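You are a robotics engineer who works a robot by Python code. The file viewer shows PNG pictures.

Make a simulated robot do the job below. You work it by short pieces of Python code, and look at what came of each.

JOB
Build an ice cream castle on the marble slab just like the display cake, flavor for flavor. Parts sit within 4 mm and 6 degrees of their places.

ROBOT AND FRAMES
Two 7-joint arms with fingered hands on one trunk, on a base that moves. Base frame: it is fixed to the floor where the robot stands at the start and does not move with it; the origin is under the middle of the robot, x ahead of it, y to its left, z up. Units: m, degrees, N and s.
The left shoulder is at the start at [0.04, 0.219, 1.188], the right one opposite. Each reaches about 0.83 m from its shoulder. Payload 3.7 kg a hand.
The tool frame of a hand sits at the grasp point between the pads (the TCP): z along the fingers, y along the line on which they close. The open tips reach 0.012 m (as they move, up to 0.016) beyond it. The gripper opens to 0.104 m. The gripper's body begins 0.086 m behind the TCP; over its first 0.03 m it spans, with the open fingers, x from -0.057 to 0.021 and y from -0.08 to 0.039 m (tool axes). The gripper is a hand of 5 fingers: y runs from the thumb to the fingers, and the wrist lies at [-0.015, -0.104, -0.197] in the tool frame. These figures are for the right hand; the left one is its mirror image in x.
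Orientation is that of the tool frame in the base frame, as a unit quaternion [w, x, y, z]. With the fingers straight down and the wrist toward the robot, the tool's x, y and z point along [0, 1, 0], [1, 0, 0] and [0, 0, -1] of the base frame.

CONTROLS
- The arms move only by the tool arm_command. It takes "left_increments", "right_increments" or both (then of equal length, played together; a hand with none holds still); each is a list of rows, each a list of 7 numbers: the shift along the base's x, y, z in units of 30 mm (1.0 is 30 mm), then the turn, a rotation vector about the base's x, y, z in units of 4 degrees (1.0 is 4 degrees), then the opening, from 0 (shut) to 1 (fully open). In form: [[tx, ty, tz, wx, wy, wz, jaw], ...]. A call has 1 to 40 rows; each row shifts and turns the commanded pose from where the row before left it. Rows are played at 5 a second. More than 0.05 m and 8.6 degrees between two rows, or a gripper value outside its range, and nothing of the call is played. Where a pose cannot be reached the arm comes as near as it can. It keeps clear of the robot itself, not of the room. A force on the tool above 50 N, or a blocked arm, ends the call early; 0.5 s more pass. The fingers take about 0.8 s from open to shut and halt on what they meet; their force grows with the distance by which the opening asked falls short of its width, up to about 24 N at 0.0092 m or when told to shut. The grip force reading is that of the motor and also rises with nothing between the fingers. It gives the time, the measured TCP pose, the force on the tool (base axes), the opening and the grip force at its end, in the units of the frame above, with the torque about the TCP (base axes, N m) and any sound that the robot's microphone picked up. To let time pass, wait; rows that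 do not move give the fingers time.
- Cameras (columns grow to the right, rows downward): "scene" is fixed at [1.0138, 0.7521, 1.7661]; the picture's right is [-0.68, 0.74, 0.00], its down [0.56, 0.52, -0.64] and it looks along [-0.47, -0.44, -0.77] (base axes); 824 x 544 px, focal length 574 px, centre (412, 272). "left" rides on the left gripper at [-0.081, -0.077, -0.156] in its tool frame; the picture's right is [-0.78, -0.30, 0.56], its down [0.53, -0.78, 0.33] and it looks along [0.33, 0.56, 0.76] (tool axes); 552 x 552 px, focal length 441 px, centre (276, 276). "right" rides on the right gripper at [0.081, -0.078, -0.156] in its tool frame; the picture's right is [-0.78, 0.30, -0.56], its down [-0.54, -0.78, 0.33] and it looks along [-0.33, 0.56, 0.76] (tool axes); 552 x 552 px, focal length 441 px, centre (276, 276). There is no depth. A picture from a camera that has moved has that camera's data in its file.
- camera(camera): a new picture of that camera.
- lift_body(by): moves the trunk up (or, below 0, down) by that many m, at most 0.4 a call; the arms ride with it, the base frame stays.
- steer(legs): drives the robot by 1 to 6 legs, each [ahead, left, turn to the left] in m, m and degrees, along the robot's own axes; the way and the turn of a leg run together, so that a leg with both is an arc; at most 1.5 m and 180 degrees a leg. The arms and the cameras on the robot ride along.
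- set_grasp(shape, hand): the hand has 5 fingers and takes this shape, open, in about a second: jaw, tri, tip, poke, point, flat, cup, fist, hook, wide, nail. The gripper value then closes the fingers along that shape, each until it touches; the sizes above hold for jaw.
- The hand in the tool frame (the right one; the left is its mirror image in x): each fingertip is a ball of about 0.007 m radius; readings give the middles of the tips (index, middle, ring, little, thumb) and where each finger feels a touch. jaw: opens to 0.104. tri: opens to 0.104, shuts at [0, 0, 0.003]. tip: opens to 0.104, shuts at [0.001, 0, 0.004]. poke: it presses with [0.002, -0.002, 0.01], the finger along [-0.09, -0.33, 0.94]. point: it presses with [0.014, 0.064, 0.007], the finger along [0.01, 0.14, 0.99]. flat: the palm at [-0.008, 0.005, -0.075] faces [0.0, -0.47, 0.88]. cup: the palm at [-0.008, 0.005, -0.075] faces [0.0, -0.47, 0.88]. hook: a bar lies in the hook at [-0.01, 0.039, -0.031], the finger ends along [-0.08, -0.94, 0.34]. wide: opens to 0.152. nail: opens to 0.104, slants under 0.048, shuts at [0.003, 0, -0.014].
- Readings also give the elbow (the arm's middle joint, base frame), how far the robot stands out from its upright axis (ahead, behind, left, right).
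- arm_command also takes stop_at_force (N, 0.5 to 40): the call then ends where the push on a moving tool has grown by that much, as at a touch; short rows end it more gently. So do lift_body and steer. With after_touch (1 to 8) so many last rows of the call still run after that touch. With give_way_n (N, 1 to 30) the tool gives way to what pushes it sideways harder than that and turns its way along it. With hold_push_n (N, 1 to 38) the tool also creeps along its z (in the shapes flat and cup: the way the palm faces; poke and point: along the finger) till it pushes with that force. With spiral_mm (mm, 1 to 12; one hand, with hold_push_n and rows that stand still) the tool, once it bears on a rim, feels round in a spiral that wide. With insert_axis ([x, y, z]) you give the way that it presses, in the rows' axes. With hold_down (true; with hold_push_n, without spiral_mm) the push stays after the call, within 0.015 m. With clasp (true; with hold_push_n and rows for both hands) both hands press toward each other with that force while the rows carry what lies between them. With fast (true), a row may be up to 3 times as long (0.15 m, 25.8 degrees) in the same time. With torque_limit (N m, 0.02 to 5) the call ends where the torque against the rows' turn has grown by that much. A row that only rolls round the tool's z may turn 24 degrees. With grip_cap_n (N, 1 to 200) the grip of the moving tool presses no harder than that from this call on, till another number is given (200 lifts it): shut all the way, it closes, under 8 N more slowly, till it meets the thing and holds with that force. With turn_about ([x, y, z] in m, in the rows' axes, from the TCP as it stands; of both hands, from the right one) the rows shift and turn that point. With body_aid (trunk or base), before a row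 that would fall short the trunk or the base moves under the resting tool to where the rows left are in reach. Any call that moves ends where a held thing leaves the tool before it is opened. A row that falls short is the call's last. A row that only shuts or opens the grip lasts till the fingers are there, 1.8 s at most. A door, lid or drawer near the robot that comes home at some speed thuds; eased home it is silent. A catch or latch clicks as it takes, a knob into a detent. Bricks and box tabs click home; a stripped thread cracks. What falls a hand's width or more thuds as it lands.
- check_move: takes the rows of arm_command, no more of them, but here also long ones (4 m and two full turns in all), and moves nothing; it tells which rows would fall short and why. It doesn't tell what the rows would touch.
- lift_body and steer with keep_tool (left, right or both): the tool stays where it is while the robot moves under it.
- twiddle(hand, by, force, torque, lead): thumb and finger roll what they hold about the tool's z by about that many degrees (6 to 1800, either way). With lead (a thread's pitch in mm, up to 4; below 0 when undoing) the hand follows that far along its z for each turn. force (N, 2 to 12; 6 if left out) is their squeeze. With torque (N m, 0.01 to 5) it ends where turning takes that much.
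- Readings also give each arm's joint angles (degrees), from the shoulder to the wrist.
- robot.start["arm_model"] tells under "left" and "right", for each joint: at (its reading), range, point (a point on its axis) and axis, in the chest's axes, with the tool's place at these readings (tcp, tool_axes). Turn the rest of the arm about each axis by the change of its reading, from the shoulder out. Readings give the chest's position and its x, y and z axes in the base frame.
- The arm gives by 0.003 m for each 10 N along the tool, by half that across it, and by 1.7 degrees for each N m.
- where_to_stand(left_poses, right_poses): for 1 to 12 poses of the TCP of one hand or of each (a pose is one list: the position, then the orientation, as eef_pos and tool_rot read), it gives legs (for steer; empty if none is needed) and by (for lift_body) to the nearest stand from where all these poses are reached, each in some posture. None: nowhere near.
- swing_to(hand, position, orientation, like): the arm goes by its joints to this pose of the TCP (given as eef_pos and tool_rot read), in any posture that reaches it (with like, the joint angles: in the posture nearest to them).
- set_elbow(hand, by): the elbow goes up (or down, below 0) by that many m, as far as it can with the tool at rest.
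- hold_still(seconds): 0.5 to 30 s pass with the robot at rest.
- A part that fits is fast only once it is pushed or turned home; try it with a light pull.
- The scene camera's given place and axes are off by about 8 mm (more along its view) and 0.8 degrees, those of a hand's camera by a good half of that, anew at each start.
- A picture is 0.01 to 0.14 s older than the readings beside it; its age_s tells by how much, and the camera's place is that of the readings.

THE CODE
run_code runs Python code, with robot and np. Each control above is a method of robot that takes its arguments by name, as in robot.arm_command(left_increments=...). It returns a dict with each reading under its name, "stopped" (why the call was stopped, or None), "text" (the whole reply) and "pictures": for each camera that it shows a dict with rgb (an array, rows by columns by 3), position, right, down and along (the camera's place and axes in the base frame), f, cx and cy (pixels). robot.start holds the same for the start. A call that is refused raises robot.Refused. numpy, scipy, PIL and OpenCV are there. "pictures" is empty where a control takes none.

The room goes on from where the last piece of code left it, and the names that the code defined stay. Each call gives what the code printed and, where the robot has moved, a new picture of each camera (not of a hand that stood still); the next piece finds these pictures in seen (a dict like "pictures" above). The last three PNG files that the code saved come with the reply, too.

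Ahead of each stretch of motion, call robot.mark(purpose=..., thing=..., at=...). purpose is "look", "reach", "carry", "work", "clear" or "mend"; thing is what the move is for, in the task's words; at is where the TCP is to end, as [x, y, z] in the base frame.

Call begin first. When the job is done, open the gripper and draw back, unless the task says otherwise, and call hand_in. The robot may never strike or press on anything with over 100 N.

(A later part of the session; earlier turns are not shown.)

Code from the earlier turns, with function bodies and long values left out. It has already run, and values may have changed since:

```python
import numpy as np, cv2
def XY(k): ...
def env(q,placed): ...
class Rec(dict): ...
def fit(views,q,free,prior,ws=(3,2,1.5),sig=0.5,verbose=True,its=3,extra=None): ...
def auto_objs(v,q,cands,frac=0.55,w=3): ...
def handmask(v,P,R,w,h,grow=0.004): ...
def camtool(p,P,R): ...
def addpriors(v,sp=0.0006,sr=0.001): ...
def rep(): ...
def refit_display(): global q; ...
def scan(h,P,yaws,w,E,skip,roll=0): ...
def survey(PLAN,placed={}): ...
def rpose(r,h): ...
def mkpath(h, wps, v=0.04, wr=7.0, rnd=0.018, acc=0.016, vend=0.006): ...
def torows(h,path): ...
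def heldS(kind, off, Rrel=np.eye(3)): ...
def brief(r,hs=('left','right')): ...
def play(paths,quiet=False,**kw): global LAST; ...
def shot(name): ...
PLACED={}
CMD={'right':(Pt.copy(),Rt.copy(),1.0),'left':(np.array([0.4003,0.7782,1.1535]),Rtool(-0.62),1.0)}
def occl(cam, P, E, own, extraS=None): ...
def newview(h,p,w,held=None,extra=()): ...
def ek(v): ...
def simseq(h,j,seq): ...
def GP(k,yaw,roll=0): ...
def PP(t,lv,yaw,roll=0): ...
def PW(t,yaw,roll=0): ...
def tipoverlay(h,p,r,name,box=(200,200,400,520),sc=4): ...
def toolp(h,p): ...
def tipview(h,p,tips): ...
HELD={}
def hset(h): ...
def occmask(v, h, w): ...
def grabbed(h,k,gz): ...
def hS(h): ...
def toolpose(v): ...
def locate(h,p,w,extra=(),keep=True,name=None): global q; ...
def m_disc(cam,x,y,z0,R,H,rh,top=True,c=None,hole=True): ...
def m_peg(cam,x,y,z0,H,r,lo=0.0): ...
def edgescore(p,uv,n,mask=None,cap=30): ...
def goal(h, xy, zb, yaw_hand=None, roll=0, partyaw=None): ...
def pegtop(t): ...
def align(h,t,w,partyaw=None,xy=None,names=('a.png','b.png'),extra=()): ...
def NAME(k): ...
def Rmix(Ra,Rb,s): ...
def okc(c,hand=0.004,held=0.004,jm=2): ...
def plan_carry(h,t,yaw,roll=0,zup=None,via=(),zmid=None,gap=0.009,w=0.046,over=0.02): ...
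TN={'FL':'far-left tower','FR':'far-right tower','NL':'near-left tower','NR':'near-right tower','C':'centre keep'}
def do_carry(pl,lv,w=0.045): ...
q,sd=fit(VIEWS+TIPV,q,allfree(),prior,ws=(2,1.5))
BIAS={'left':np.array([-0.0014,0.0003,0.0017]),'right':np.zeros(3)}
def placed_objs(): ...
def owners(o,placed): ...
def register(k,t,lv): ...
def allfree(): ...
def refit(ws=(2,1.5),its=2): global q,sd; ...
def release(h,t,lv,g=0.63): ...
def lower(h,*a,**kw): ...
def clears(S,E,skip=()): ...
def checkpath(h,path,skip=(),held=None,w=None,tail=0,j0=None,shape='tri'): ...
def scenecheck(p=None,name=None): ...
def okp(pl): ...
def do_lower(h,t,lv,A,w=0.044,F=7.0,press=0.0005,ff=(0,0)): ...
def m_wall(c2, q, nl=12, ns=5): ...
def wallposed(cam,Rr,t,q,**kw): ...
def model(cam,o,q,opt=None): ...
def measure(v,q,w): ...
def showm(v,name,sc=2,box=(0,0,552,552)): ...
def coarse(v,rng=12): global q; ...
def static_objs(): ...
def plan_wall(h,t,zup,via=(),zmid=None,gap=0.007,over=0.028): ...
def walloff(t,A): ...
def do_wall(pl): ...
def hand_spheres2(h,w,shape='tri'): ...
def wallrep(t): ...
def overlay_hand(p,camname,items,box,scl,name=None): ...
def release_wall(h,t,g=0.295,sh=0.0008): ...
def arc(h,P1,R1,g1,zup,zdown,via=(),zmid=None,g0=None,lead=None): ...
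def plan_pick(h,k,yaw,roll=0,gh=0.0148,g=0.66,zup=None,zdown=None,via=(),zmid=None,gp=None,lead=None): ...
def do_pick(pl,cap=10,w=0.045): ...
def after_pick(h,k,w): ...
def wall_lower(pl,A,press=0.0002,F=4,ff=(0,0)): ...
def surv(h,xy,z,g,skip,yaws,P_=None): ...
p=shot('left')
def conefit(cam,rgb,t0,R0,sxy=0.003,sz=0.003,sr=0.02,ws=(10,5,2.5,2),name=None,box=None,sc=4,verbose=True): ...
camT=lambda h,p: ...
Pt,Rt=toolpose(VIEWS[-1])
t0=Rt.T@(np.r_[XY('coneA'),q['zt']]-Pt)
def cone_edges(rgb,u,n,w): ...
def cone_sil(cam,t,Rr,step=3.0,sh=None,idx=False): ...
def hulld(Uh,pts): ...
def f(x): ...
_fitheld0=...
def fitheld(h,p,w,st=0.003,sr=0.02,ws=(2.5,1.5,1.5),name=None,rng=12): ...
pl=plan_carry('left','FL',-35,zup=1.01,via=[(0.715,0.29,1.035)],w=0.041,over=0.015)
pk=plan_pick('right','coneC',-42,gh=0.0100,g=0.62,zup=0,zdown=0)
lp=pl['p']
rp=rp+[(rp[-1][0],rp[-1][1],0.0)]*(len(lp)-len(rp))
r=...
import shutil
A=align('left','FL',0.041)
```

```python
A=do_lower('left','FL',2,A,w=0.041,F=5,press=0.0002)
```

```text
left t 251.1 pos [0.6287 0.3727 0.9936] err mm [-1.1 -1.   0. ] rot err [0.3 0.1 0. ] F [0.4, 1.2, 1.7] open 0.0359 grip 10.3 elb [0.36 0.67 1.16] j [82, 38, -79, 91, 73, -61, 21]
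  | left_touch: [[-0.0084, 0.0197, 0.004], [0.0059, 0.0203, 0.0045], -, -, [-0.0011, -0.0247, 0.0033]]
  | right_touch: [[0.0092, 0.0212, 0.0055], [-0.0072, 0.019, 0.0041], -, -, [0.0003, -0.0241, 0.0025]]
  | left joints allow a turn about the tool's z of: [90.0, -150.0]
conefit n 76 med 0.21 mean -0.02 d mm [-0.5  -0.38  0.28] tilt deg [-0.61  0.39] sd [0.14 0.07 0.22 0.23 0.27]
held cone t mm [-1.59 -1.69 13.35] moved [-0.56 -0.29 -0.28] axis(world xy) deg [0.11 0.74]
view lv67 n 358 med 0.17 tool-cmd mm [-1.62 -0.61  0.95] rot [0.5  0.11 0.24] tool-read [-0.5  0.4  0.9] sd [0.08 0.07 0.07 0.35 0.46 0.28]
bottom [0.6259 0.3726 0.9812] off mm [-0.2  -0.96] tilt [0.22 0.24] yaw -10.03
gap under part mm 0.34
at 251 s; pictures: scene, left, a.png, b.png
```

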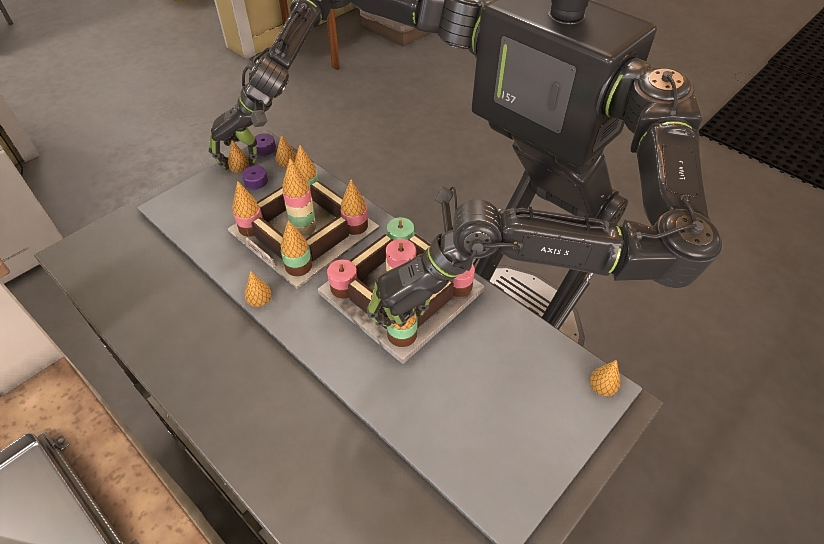

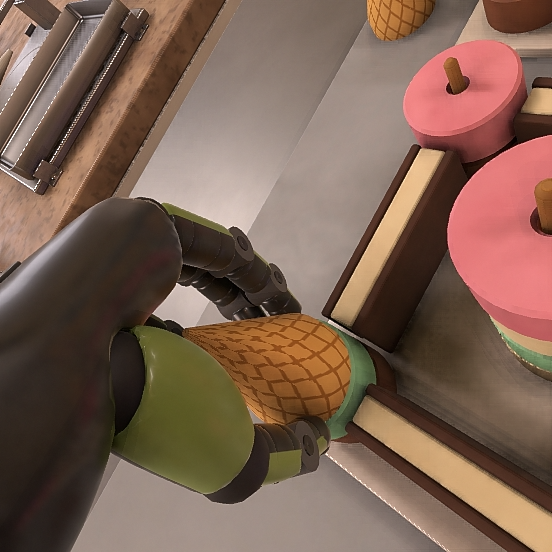

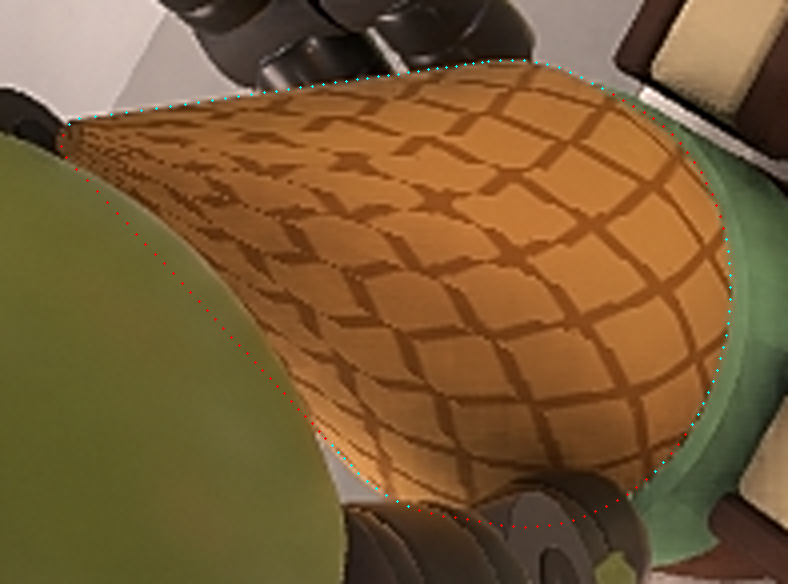

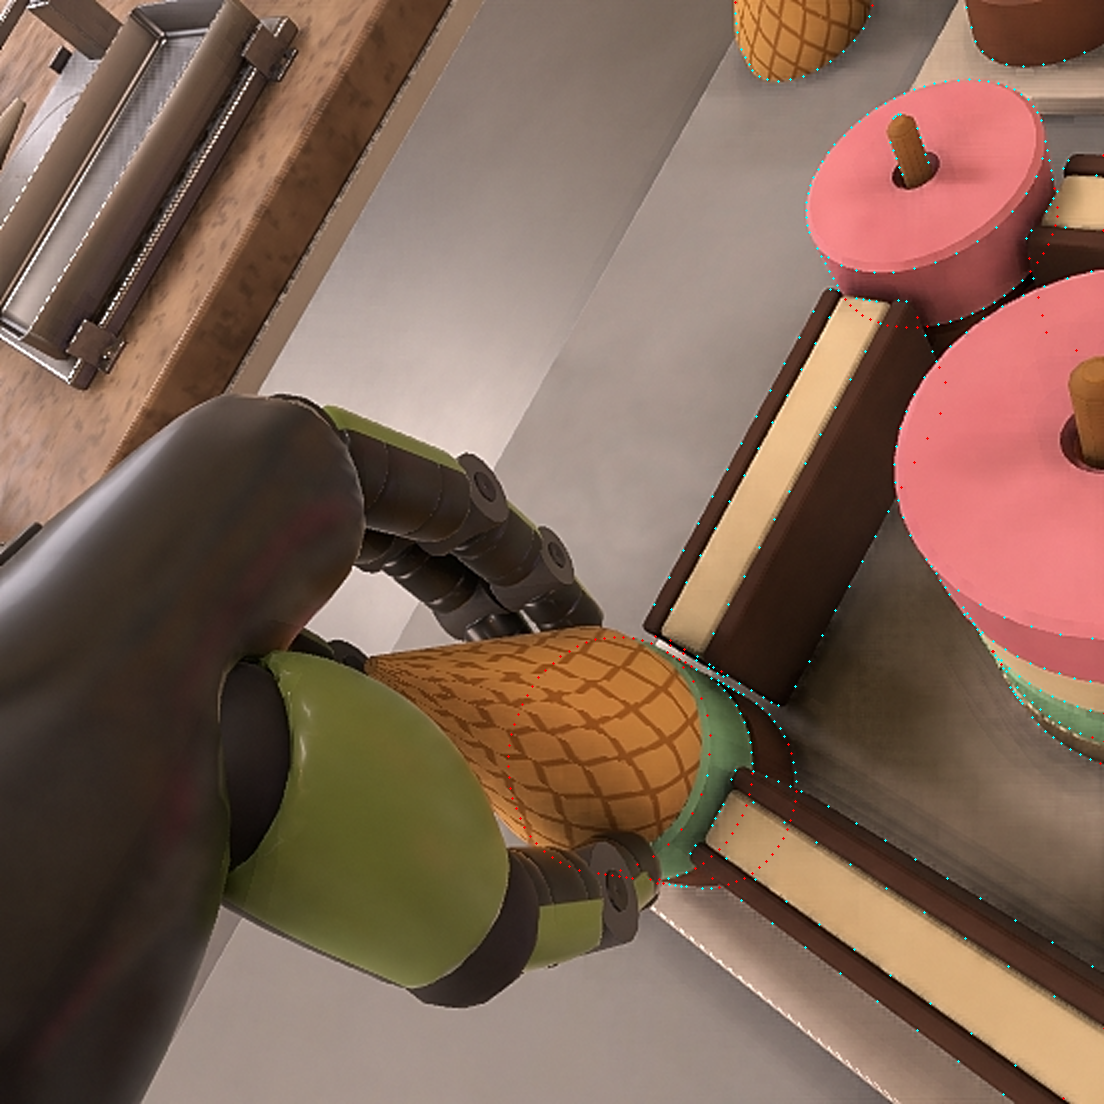

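```python
release('left','FL',2,0.62)
print(env(q,PLACED)['coneA'])
pk=plan_pick('left','coneE',-35,gh=0.0102,g=0.63,zup=1.085,zdown=1.025,zmid=1.08); print(okp(pk))
print(np.round([p[0] for p in pk['p']],3))
for yaw in(-20,0,20):
    pl=plan_carry('right','NR',yaw,zup=1.02,via=[(0.45,-0.13,1.075),(0.41,-0.02,1.085),(0.41,0.11,1.085)],w=0.041,over=0.02)
    print(robot.check_move(right_increments=torows('right',pl['p']))['text'].split('\n')[0])
print(np.round([p[0] for p in pl['p']],3))
```

```text
released coneA 0.0659 [-0.4, 0.1, -0.4] t 252.6
('cone', np.float64(0.6260794755084729), np.float64(0.37351113962690446), np.float64(0.9808242684391099))
check left 17 rows; hand: coneA 5@0,mintB 8@0,wallC 15@0; arm: coneE 130@16; other: right 318@16; jmargin 35 elbow [0.1  0.81 1.19] j [69, 92, -82, 106, 104, -43, -29]
own part clr 6.5 | every row is in reach
True
[[0.63  0.374 1.006]
 [0.63  0.374 1.033]
 [0.629 0.374 1.071]
 [0.618 0.395 1.084]
 [0.6   0.429 1.083]
 [0.582 0.462 1.082]
 [0.564 0.495 1.081]
 [0.546 0.528 1.078]
 [0.528 0.56  1.068]
 [0.511 0.592 1.057]
 [0.493 0.624 1.045]
 [0.476 0.656 1.034]
 [0.463 0.679 1.015]
 [0.463 0.681 0.979]
 [0.463 0.681 0.949]
 [0.463 0.681 0.931]
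 [0.463 0.681 0.925]]
check right 19 rows; hand: pegNR 22@18,purB 24@0,purA 24@0; arm: coneD 110@0; held: pegNR 11@18,purA 19@0; other: left 42@18; jmargin 2 elbow [ 0.38 -0.04  1.3 ] j [112, 20, -106, 120, 72, -91, 120]
every row is in reach
check right 19 rows; hand: pegNR 22@18,purB 24@0,purA 24@0; arm: coneD 110@0; held: pegNR 11@18,purA 19@0; other: left 80@18; jmargin 1 elbow [ 0.37 -0.07  1.29] j [112, 27, -106, 124, 66, -79, 102]
every row is in reach
check right 19 rows; hand: pegNR 22@18,purB 24@0,purA 24@0; arm: coneD 110@0; held: pegNR 11@18,purA 19@0; other: left 87@17; jmargin 1 elbow [ 0.35 -0.11  1.28] j [111, 34, -106, 125, 65, -66, 80]
every row is in reach
[[ 0.533 -0.223  0.937]
 [ 0.533 -0.223  0.965]
 [ 0.533 -0.223  1.004]
 [ 0.519 -0.207  1.029]
 [ 0.495 -0.181  1.045]
 [ 0.472 -0.154  1.061]
 [ 0.45  -0.126  1.074]
 [ 0.435 -0.09   1.079]
 [ 0.422 -0.054  1.082]
 [ 0.411 -0.017  1.085]
 [ 0.41   0.022  1.085]
 [ 0.41   0.061  1.085]
 [ 0.411  0.099  1.085]
 [ 0.423  0.133  1.076]
 [ 0.441  0.165  1.063]
 [ 0.46   0.197  1.05 ]
 [ 0.472  0.22   1.038]
 [ 0.475  0.225  1.024]
 [ 0.476  0.225  1.019]]
at 253 s; pictures: scene, left
```

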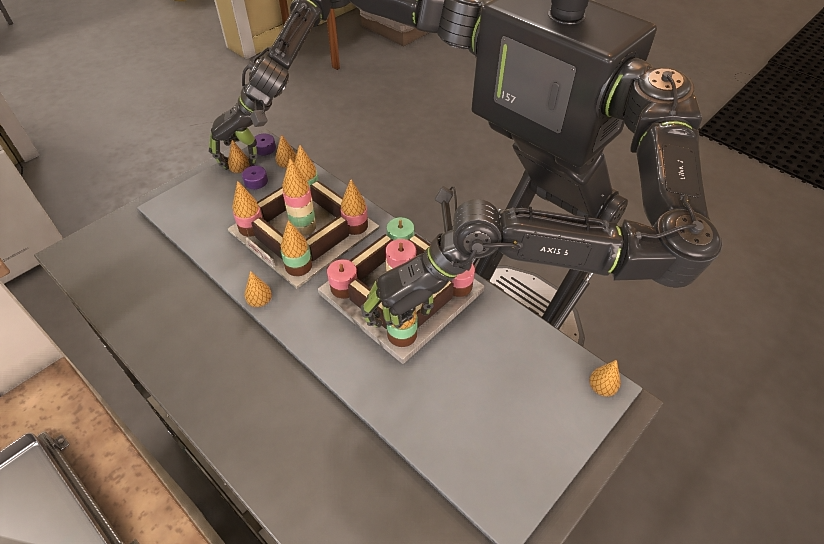

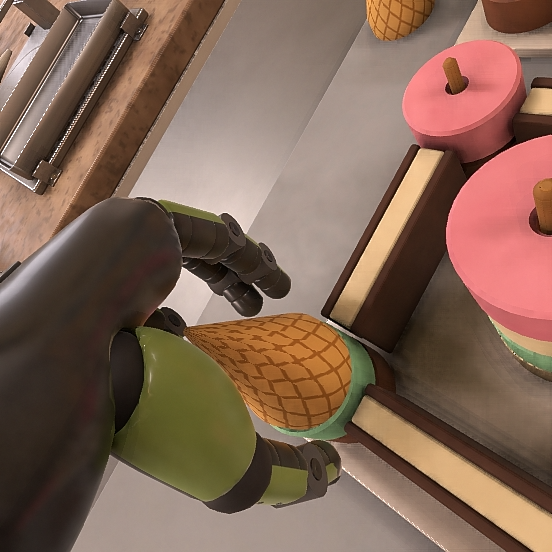

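```python
for yaw,via in((15,[(0.485,-0.10,1.09),(0.475,0.11,1.09)]),(40,[(0.485,-0.10,1.09),(0.475,0.11,1.09)]),(15,[(0.505,-0.06,1.135),(0.49,0.12,1.125)])):
    pl=plan_carry('right','NR',yaw,zup=1.03,via=via,w=0.041,over=0.03)
    print(robot.check_move(right_increments=torows('right',pl['p']))['text'].split('\n')[0])
print(robot.start['arm_model']['right'] if False else [j['range'] for j in robot.start['arm_model']['right']['joints']] if 'joints' in robot.start['arm_model']['right'] else robot.start['arm_model']['right'].keys())
```

```text
check right 18 rows; hand: pegNR 22@17,purB 24@0,purA 24@0; arm: coneD 110@0; held: pegNR 11@17,purA 19@0; other: left 86@15; jmargin 14 elbow [ 0.36 -0.1   1.28] j [111, 32, -106, 125, 64, -70, 85]
every row is in reach
check right 18 rows; hand: pegNR 22@17,purB 24@0,purA 24@0; arm: coneD 110@0; held: pegNR 11@17,purA 19@0; other: left 80@15; jmargin 16 elbow [ 0.34 -0.13  1.27] j [109, 39, -106, 123, 72, -54, 53]
every row is in reach
check right 19 rows; hand: pegNR 22@18,purB 24@0,purA 24@0; arm: coneD 110@0; held: pegNR 11@18,purA 19@0; other: left 85@16; jmargin 19 elbow [ 0.36 -0.1   1.28] j [111, 32, -106, 125, 64, -70, 85]
every row is in reach
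dict_keys(['at', 'range', 'point', 'axis', 'slides', 'tcp', 'tool_axes'])
at 253 s; pictures: scene
```

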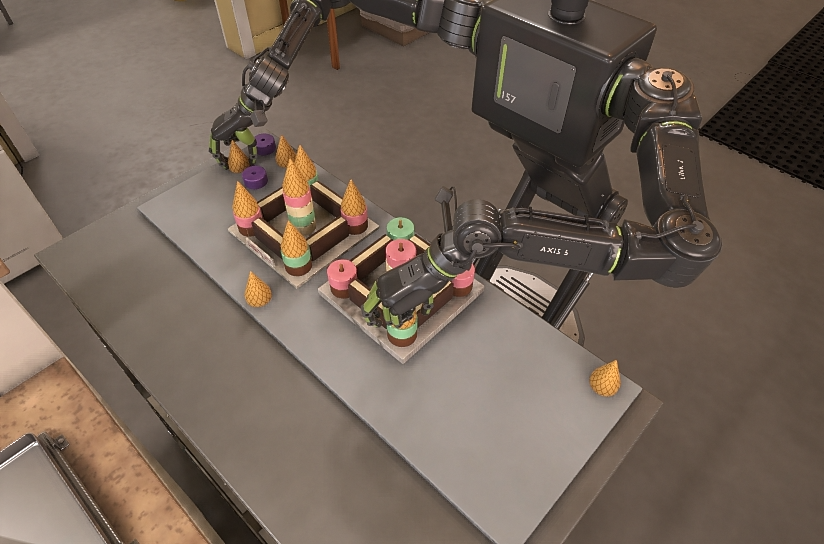

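```python
pl=plan_carry('right','NR',40,zup=1.03,via=[(0.485,-0.10,1.095),(0.475,0.11,1.095)],w=0.041,over=0.03)
assert okc(pl['c']) and okp(pk)
rp=pl['p']; lp=pk['p']; lp=lp+[(lp[-1][0],lp[-1][1],0.0)]*4; rp=[CMD['right']]*(len(lp)-len(rp))+rp; print(len(lp),len(rp))
robot.mark(purpose='carry',thing=NAME('coneC')+' onto the '+TN['NR'],at=[*map(float,rp[-1][0])])
r=play({'left':lp,'right':rp},grip_cap_n=10)
if r['left_finger_force']<7: r=play({'left':[CMD['left']]})
after_pick('left','coneE',0.041); shutil.copy('a.png','c.png')
A=align('right','NR',0.041)
```

```text
check right 18 rows; hand: pegNR 22@17,purB 24@0,purA 24@0; arm: coneD 110@0; held: pegNR 11@17,purA 19@0; other: left 80@15; jmargin 16 elbow [ 0.34 -0.13  1.27] j [109, 39, -106, 123, 72, -54, 53]
21 21
left t 258.1 pos [0.4598 0.6798 0.927 ] err mm [-2.8 -0.8  1.7] rot err [0.2 0.2 0.3] F [0.1, -0.4, 0.3] open 0.0376 grip 10.0 elb [0.1  0.81 1.19] j [67, 93, -80, 108, 103, -43, -27]
right t 258.1 pos [0.4772 0.2263 1.0181] err mm [ 1.   0.1 -1. ] rot err [-0.2 -0.3  0.1] F [1.2, 1.0, -0.3] open 0.0365 grip 9.9 elb [ 0.33 -0.13  1.27] j [109, 39, -106, 122, 72, -53, 52]
  | left_touch: [[-0.0077, 0.02, 0.0036], [0.0066, 0.0187, 0.0041], -, -, [-0.0012, -0.0236, 0.0021]]
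  | right_touch: [[0.0081, 0.0202, 0.0038], [-0.0068, 0.0195, 0.0044], -, -, [0.0022, -0.0238, 0.0032]]
  | left joints allow a turn about the tool's z of: [160.0, -170.0]
  | right joints allow a turn about the tool's z of: [160.0, -200.0]
conefit n 106 med 0.22 mean -0.05 d mm [-3.02 -2.44  2.7 ] tilt deg [-0.63  0.8 ] sd [0.1  0.05 0.19 0.14 0.24]
held cone t mm [-3.59 -1.37 13.29] moved [-3.73 -1.08 -2.7 ] axis(world xy) deg [0.8  0.63]
bottom world [0.4566 0.6777 0.9137] was [0.4596 0.6801] 0.911
conefit n 83 med 0.26 mean 0.02 d mm [ 0.43  0.41 -0.01] tilt deg [-0.38  0.47] sd [0.05 0.18 0.24 0.49 0.16]
held cone t mm [ 2.92 -1.38 12.72] moved [0.59 0.05 0.01] axis(world xy) deg [-0.31  0.52]
view rv69 n 580 med 0.22 tool-cmd mm [0.61 0.13 0.04] rot [-0.08 -0.2   0.01] tool-read [-0.4  0.1  1. ] sd [0.12 0.15 0.1  0.49 0.58 0.35]
bottom [0.4739 0.2276 1.0064] off mm [0.74 1.48] tilt [-0.51  0.6 ] yaw 82.01
at 258 s; pictures: scene, right, left, c.png, a.png, b.png
```

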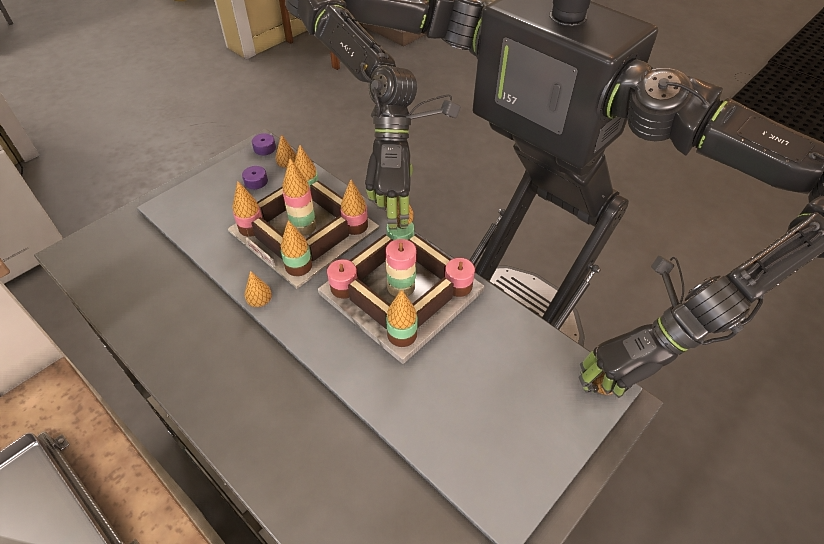

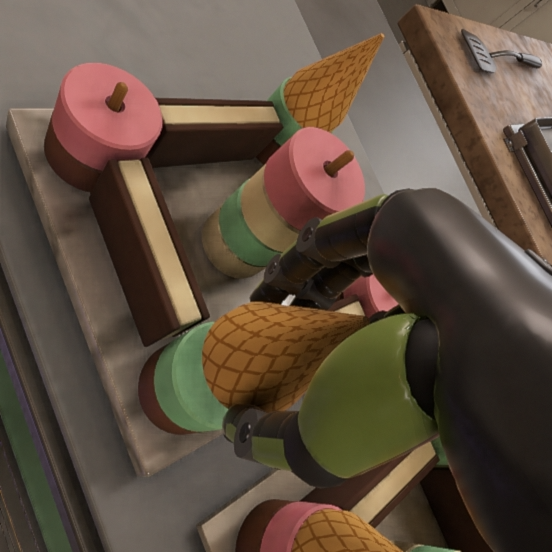

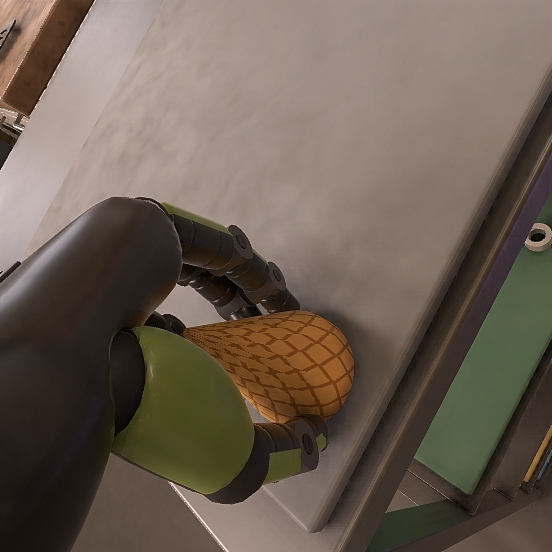

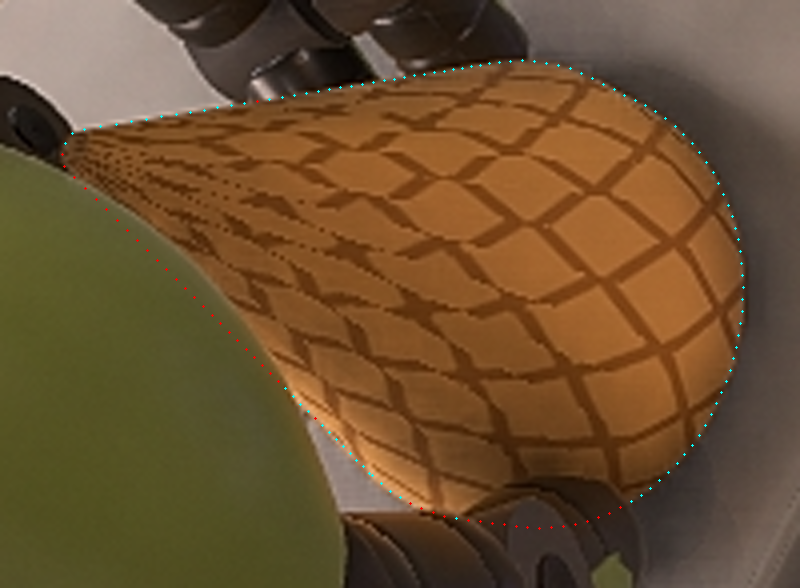

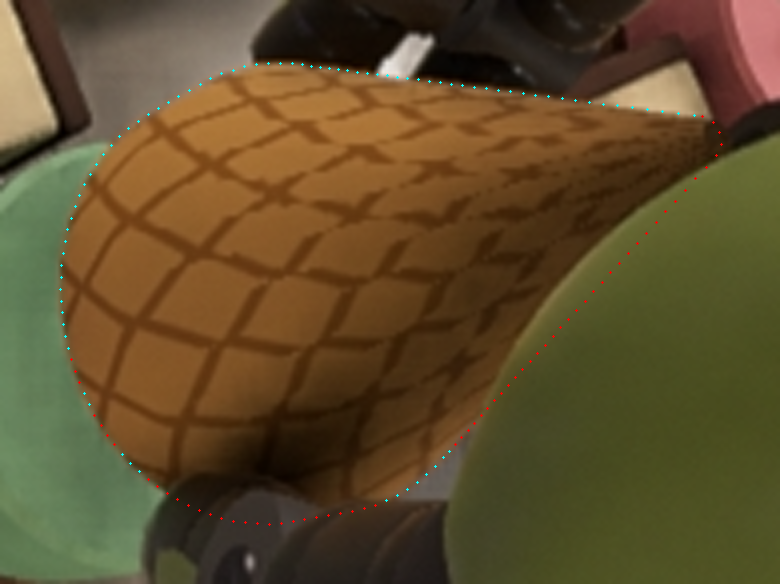

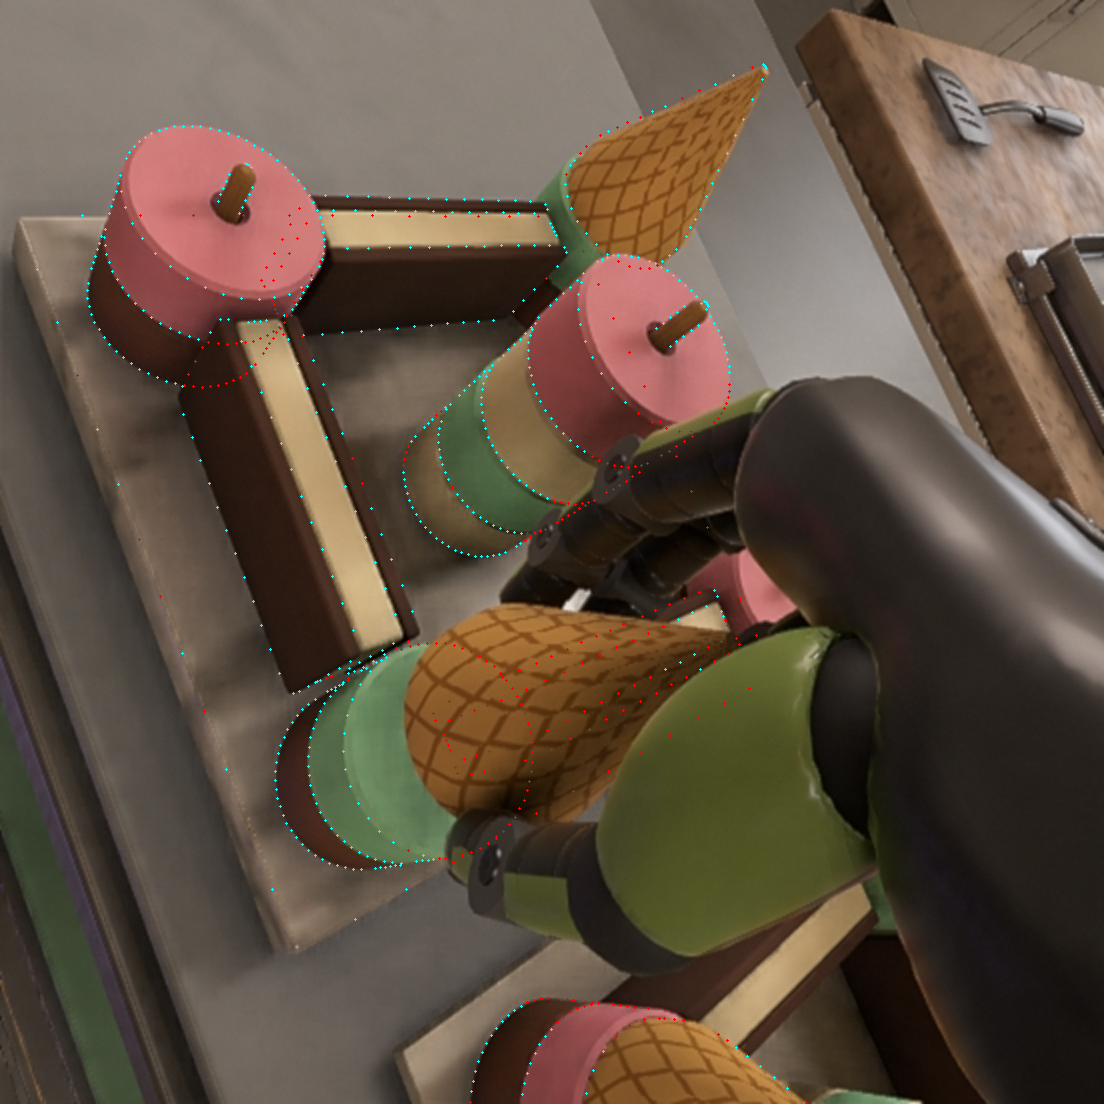

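```python
A=do_lower('right','NR',2,A,w=0.041,F=5,press=0.0002)
```

```text
right t 259.9 pos [0.4748 0.2243 0.9941] err mm [-0.8 -0.3  0.8] rot err [-0.2 -0.2  0.1] F [0.4, 0.2, 1.3] open 0.0365 grip 10.4 elb [ 0.34 -0.14  1.25] j [106, 40, -107, 123, 68, -52, 53]
  | left_touch: [[-0.009, 0.0203, 0.0038], [0.0059, 0.0188, 0.0047], -, -, [-0.0005, -0.0245, 0.0029]]
  | right_touch: [[0.0084, 0.0201, 0.0033], [-0.0072, 0.0195, 0.0051], -, -, [0.001, -0.0238, 0.0031]]
  | right joints allow a turn about the tool's z of: [130.0, -200.0]
conefit n 56 med 0.23 mean -0.01 d mm [0.02 0.13 0.25] tilt deg [-0.21 -0.06] sd [0.06 0.23 0.26 0.42 0.16]
held cone t mm [ 3.03 -1.45 12.48] moved [ 0.11 -0.08 -0.25] axis(world xy) deg [-0.02 -0.11]
view rv70 n 533 med 0.21 tool-cmd mm [ 0.27 -0.12  0.73] rot [-0.19 -0.03  0.05] tool-read [ 1.   0.2 -0.1] sd [0.11 0.14 0.1  0.46 0.56 0.35]
bottom [0.4726 0.2259 0.9816] off mm [-0.51 -0.24] tilt [-0.05  0.08] yaw 82.05
gap under part mm 0.74
at 260 s; pictures: scene, right, a.png, b.png
```

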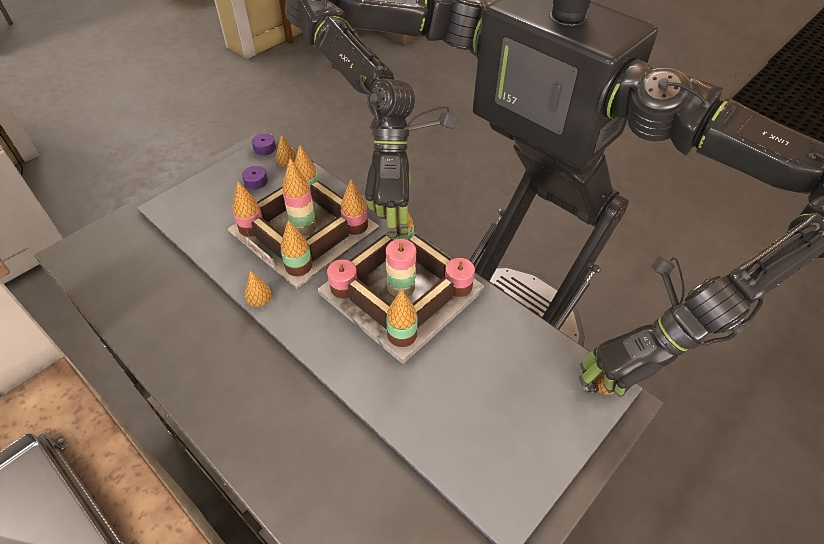

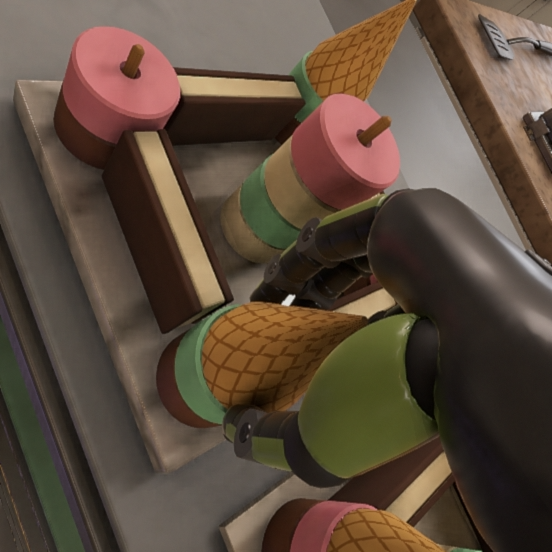

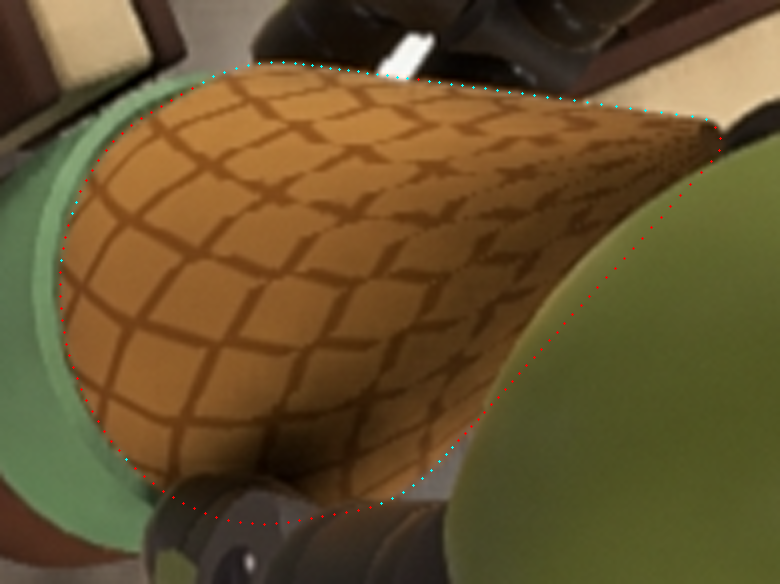

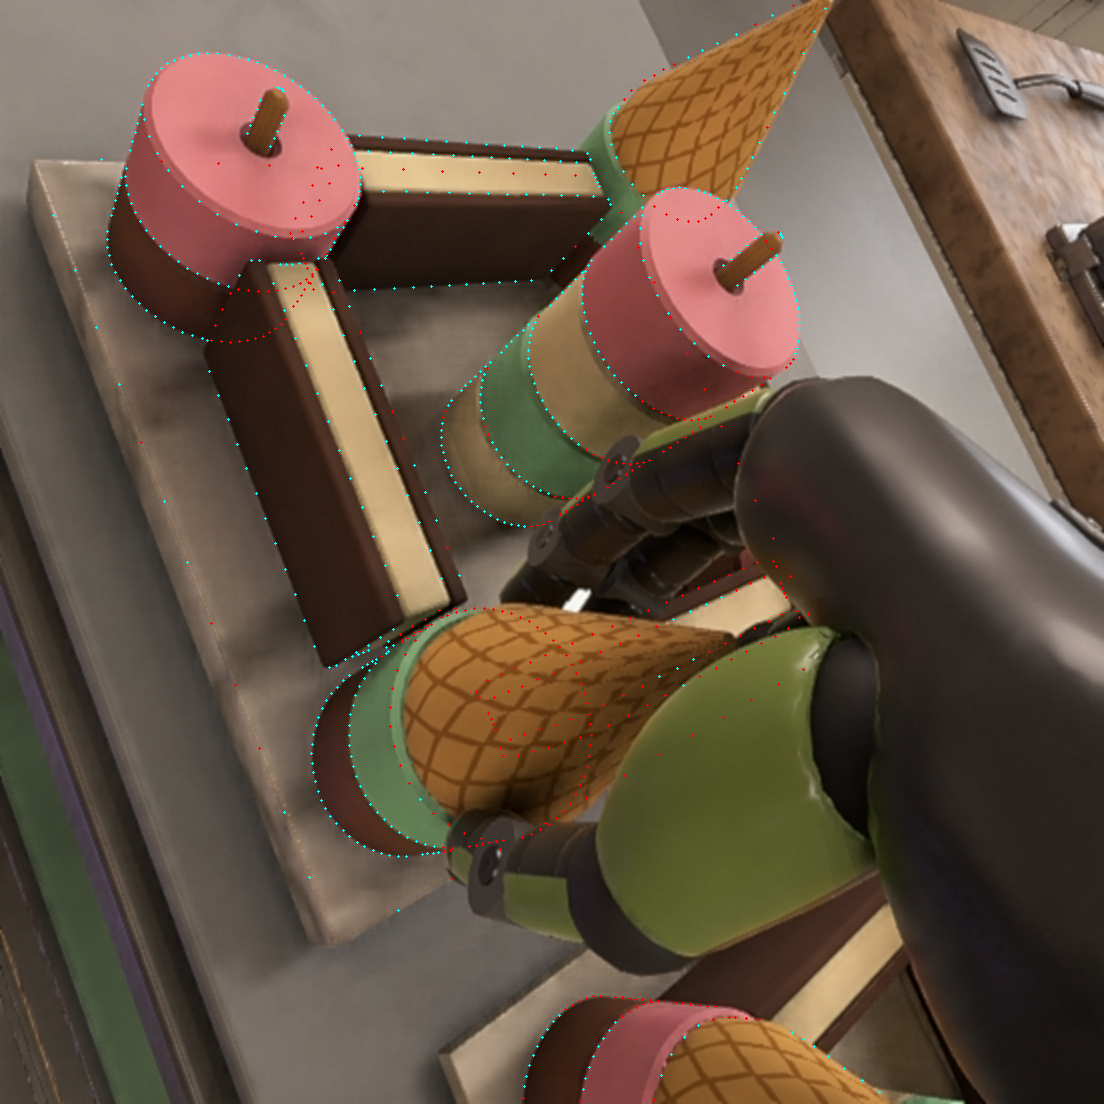

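```python
release('right','NR',2,0.62)
for yaw in(60,45,30,0,-30,-45,-60):
    print('--',yaw)
    pk=plan_pick('right','coneB',yaw,gh=0.0102,g=0.63,zup=1.09,zdown=1.05,via=[(0.58,0.17,1.10),(0.68,0.14,1.095)]); print(okp(pk))
```

```text
released coneC 0.0663 [0.3, 0.4, 0.8] t 261.4
-- 60
check right 16 rows; hand: coneC 8@0,mintC 10@0,wallD 13@0; arm: dcC 1@15; other: left 285@1; jmargin 9 elbow [0.41 0.02 1.15] j [84, 9, -87, 11, 121, -67, -67]
own part clr 7.0 | every row is in reach
False
-- 45
check right 16 rows; hand: coneC 8@0,mintC 10@0,wallD 13@0; arm: dcC 11@15; other: left 285@1; jmargin 21 elbow [ 0.39 -0.05  1.16] j [85, 22, -94, 40, 111, -51, -35]
own part clr 7.0 | every row is in reach
False
-- 30
check right 16 rows; hand: coneC 8@0,mintC 10@0,sign 12@15; arm: dcC 8@15; other: left 285@1; jmargin 21 elbow [ 0.39 -0.06  1.17] j [88, 25, -101, 52, 99, -43, -6]
own part clr 7.0 | every row is in reach
False
-- 0
check right 16 rows; hand: dFL 8@15,coneC 8@0,dcFL 10@15; arm: dcC 8@15; other: left 285@1; jmargin 21 elbow [ 0.39 -0.05  1.2 ] j [94, 23, -113, 61, 75, -46, 50]
own part clr 7.0 | every row is in reach
False
-- -30
check right 19 rows; hand: coneC 8@0,dcFL 8@18,mintC 10@0; arm: dcC 34@18; other: left 285@1; jmargin 21 elbow [ 0.4  -0.01  1.21] j [95, 14, -117, 56, 70, -62, 83]
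own part clr 7.0 | every row is in reach
True
-- -45
check right 21 rows; hand: coneC 8@0,mintC 10@0,wallD 13@0; arm: dcC 48@20; other: left 285@1; jmargin 21 elbow [0.41 0.03 1.2 ] j [94, 8, -118, 47, 73, -71, 92]
own part clr 7.0 | every row is in reach
True
-- -60
check right 23 rows; hand: coneC 8@0,mintC 10@0,wallD 13@0; arm: dcFL 64@22; other: left 285@1; jmargin 21 elbow [0.41 0.07 1.18] j [91, 0, -118, 31, 77, -78, 97]
own part clr 7.0 | every row is in reach
True
at 261 s; pictures: scene, right
```

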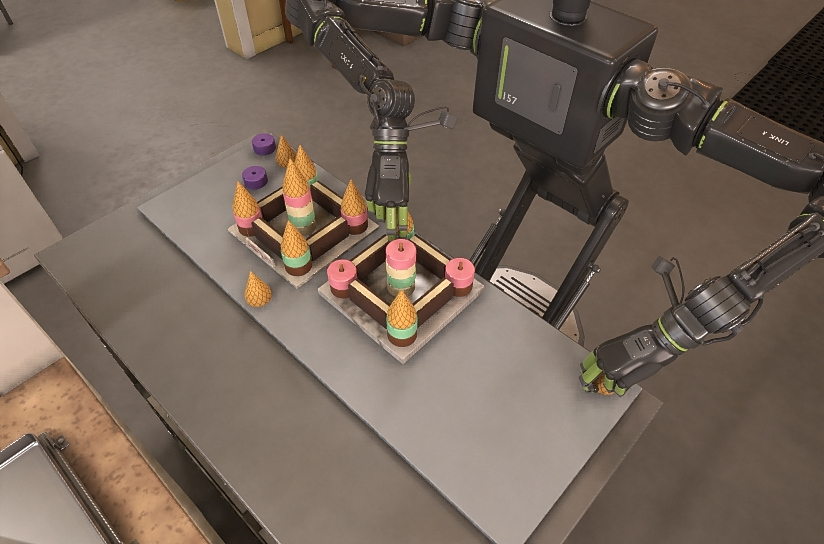

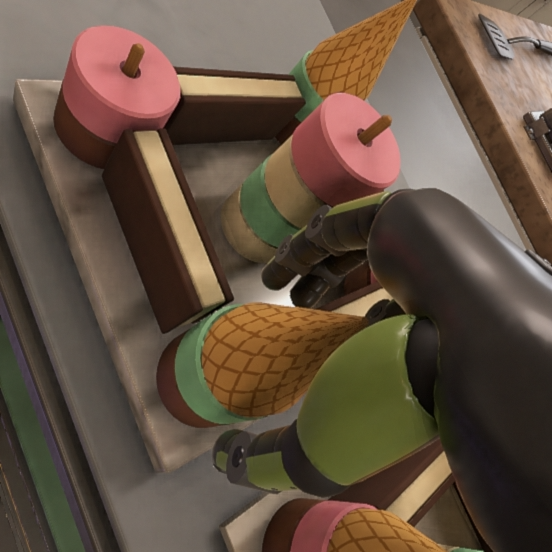

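```python
pk=plan_pick('right','coneB',-50,gh=0.0102,g=0.63,zup=1.09,zdown=1.05,via=[(0.58,0.17,1.10),(0.69,0.14,1.095)]); print(okp(pk))
checkpath('right',pk['p'],skip=('coneB','coneC','mintC','wallD','wallA','chocC','pegNR'))
pL=shot('left'); H=HELD['left']
t,Rr=conefit(camT('left',pL),pL['rgb'],H['t'],H['R'],sz=0.002,ws=(3,2)); H['t'],H['R']=t,Rr; print(t*1000)
BIAS['left']=np.array([-0.0015,0.0,0.0003])
for yaw in(-40,-25):
    pl=plan_carry('left','NL',yaw,zup=0.99,zmid=1.04,w=0.041,over=0.02)
    print(robot.check_move(left_increments=torows('left',pl['p']))['text'].split('\n')[0])
    print([(a,float(b),c) for a,b,c,_ in surv('left',XY('NL'),q['zs']+0.052+0.0095,0.63,('pinkB','wallC','wallA','chocA'),[yaw])])
print(np.round([p[0] for p in pk['p']],3))
```

```text
check right 21 rows; hand: coneC 8@0,mintC 10@0,wallD 13@0; arm: dcC 53@20; other: left 285@1; jmargin 21 elbow [0.41 0.04 1.2 ] j [93, 6, -118, 43, 74, -73, 94]
own part clr 7.0 | every row is in reach
True
check right 21 rows; hand: pinkC 19@0,dcFL 20@20,vanB 22@0; arm: dcC 53@20; other: left 285@1; jmargin 21 elbow [0.41 0.04 1.2 ] j [93, 6, -118, 43, 74, -73, 94]
conefit n 107 med 0.23 mean 0.06 d mm [-0.05 -0.01  0.07] tilt deg [-0.08 -0.11] sd [0.11 0.05 0.2  0.14 0.25]
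[-3.6317 -1.4088 13.2162]
check left 13 rows; hand: pegNL 23@12,pinkC 27@12,pinkB 27@12; arm: pegNL 196@12; held: pegNL 11@12,pinkB 25@12; other: right 57@12; jmargin 18 elbow [0.31 0.72 1.16] j [81, 50, -73, 125, 69, -71, 35]
every row is in reach
[(-40, 16.0, 'pinkC')]
check left 13 rows; hand: pegNL 23@12,pinkB 27@12,pinkC 28@12; arm: pegNL 196@12; held: pegNL 11@12,pinkB 25@12; other: right 51@12; jmargin 15 elbow [0.32 0.71 1.16] j [82, 47, -74, 128, 61, -80, 55]
every row is in reach
[(-25, 17.9, 'pinkC')]
[[0.476 0.225 1.006]
 [0.476 0.225 1.035]
 [0.476 0.224 1.074]
 [0.488 0.218 1.091]
 [0.509 0.207 1.093]
 [0.53  0.196 1.095]
 [0.551 0.185 1.097]
 [0.572 0.174 1.099]
 [0.594 0.166 1.099]
 [0.616 0.16  1.098]
 [0.639 0.154 1.097]
 [0.662 0.148 1.096]
 [0.684 0.141 1.095]
 [0.702 0.132 1.084]
 [0.717 0.122 1.069]
 [0.732 0.112 1.053]
 [0.737 0.109 1.021]
 [0.737 0.109 0.981]
 [0.737 0.109 0.95 ]
 [0.737 0.109 0.931]
 [0.737 0.109 0.925]]
at 261 s; pictures: scene
```

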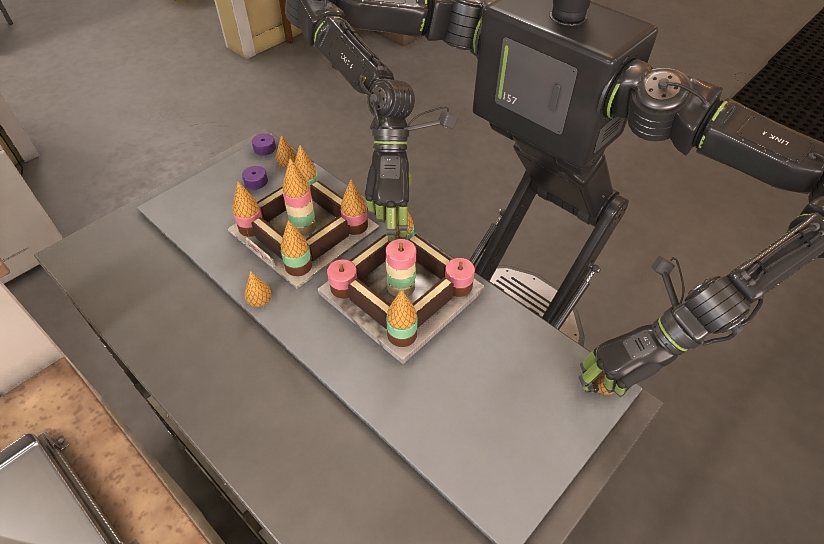

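```python
pl=plan_carry('left','NL',-35,zup=0.99,zmid=1.04,w=0.041,over=0.02)
assert okc(pl['c']) and okp(pk)
lp=pl['p']; rp=pk['p']; rp=rp+[(rp[-1][0],rp[-1][1],0.0)]*4; lp=[CMD['left']]*(len(rp)-len(lp)-2)+lp+[lp[-1]]*2; print(len(lp),len(rp))
robot.mark(purpose='carry',thing=NAME('coneE')+' onto the '+TN['NL'],at=[*map(float,lp[-1][0])])
r=play({'left':lp,'right':rp},grip_cap_n=10)
if r['right_finger_force']<7: r=play({'right':[CMD['right']]})
after_pick('right','coneB',0.041); shutil.copy('a.png','c.png')
A=align('left','NL',0.041)
```

```text
check left 13 rows; hand: pegNL 23@12,pinkC 27@12,pinkB 27@12; arm: pegNL 196@12; held: pegNL 11@12,pinkB 25@12; other: right 60@12; jmargin 17 elbow [0.31 0.72 1.16] j [81, 50, -74, 126, 66, -73, 42]
25 25
left t 266.9 pos [0.4769 0.3764 1.0194] err mm [-3.6 -1.9  0.4] rot err [ 0.   0.  -0.3] F [0.6, -0.1, -0.4] open 0.0349 grip 9.9 elb [0.31 0.72 1.17] j [85, 51, -78, 128, 67, -72, 44]
right t 266.9 pos [0.7368 0.1076 0.925 ] err mm [-0.  -1.7 -0.3] rot err [-0.   0.1 -0. ] F [0.3, -0.1, -0.3] open 0.0402 grip 6.4 elb [0.41 0.04 1.2 ] j [93, 6, -117, 43, 74, -73, 94]
  | left_mean force: [-0.02, 0.16, -0.36]
  | left_touch: [[-0.007, 0.0201, 0.004], [0.0055, 0.0185, 0.004], -, -, [-0.0001, -0.024, 0.0039]]
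  | right_mean force: [0.14, 0.27, 0.17]
  | right_touch: [[0.0086, 0.018, 0.0045], -, -, -, [-0.0004, -0.0259, 0.0029]]
  | left joints allow a turn about the tool's z of: [210.0, -160.0]
  | right joints allow a turn about the tool's z of: [10.0, -100.0]
right t 267.6 pos [0.7367 0.1077 0.9248] err mm [-0.1 -1.6 -0.5] rot err [-0.   0.1 -0. ] F [0.4, 0.6, -0.5] open 0.0382 grip 8.0 elb [0.41 0.04 1.2 ] j [93, 6, -117, 43, 74, -73, 94]
  | left_mean force: [0.56, 0.41, -0.17]
  | left_touch: [[-0.008, 0.0196, 0.0041], [0.0067, 0.0191, 0.0037], -, -, [0.0001, -0.0237, 0.0032]]
  | right_mean force: [-0.01, 0.02, -0.36]
  | right_touch: [[0.009, 0.0203, 0.0036], [-0.0054, 0.0211, 0.0042], -, -, [0.0009, -0.0251, 0.0032]]
  | right joints allow a turn about the tool's z of: [10.0, -100.0]
conefit n 86 med 0.23 mean 0.0 d mm [0.08 0.93 0.63] tilt deg [-0.61  0.02] sd [0.06 0.25 0.35 0.72 0.34]
held cone t mm [ 2.09 -2.58 13.16] moved [ 0.66 -0.66 -0.63] axis(world xy) deg [0.02 0.61]
bottom world [0.7366 0.111  0.9116] was [0.7365 0.1101] 0.911
conefit n 79 med 0.25 mean 0.06 d mm [ 0.5   0.45 -0.9 ] tilt deg [ 1.34 -0.94] sd [0.15 0.05 0.2  0.2  0.35]
held cone t mm [-2.99 -1.26 14.13] moved [0.64 0.15 0.92] axis(world xy) deg [-0.94 -1.34]
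view lv72 n 619 med 0.18 tool-cmd mm [-3.15 -1.04  0.37] rot [-0.09  0.09 -0.17] tool-read [ 0.5  0.7 -0. ] sd [0.1  0.1  0.09 0.36 0.46 0.26]
bottom [0.4748 0.3757 1.0052] off mm [-1.17 -0.61] tilt [-0.86 -1.24] yaw -0.18
at 268 s; pictures: scene, right, left, c.png, a.png, b.png
```

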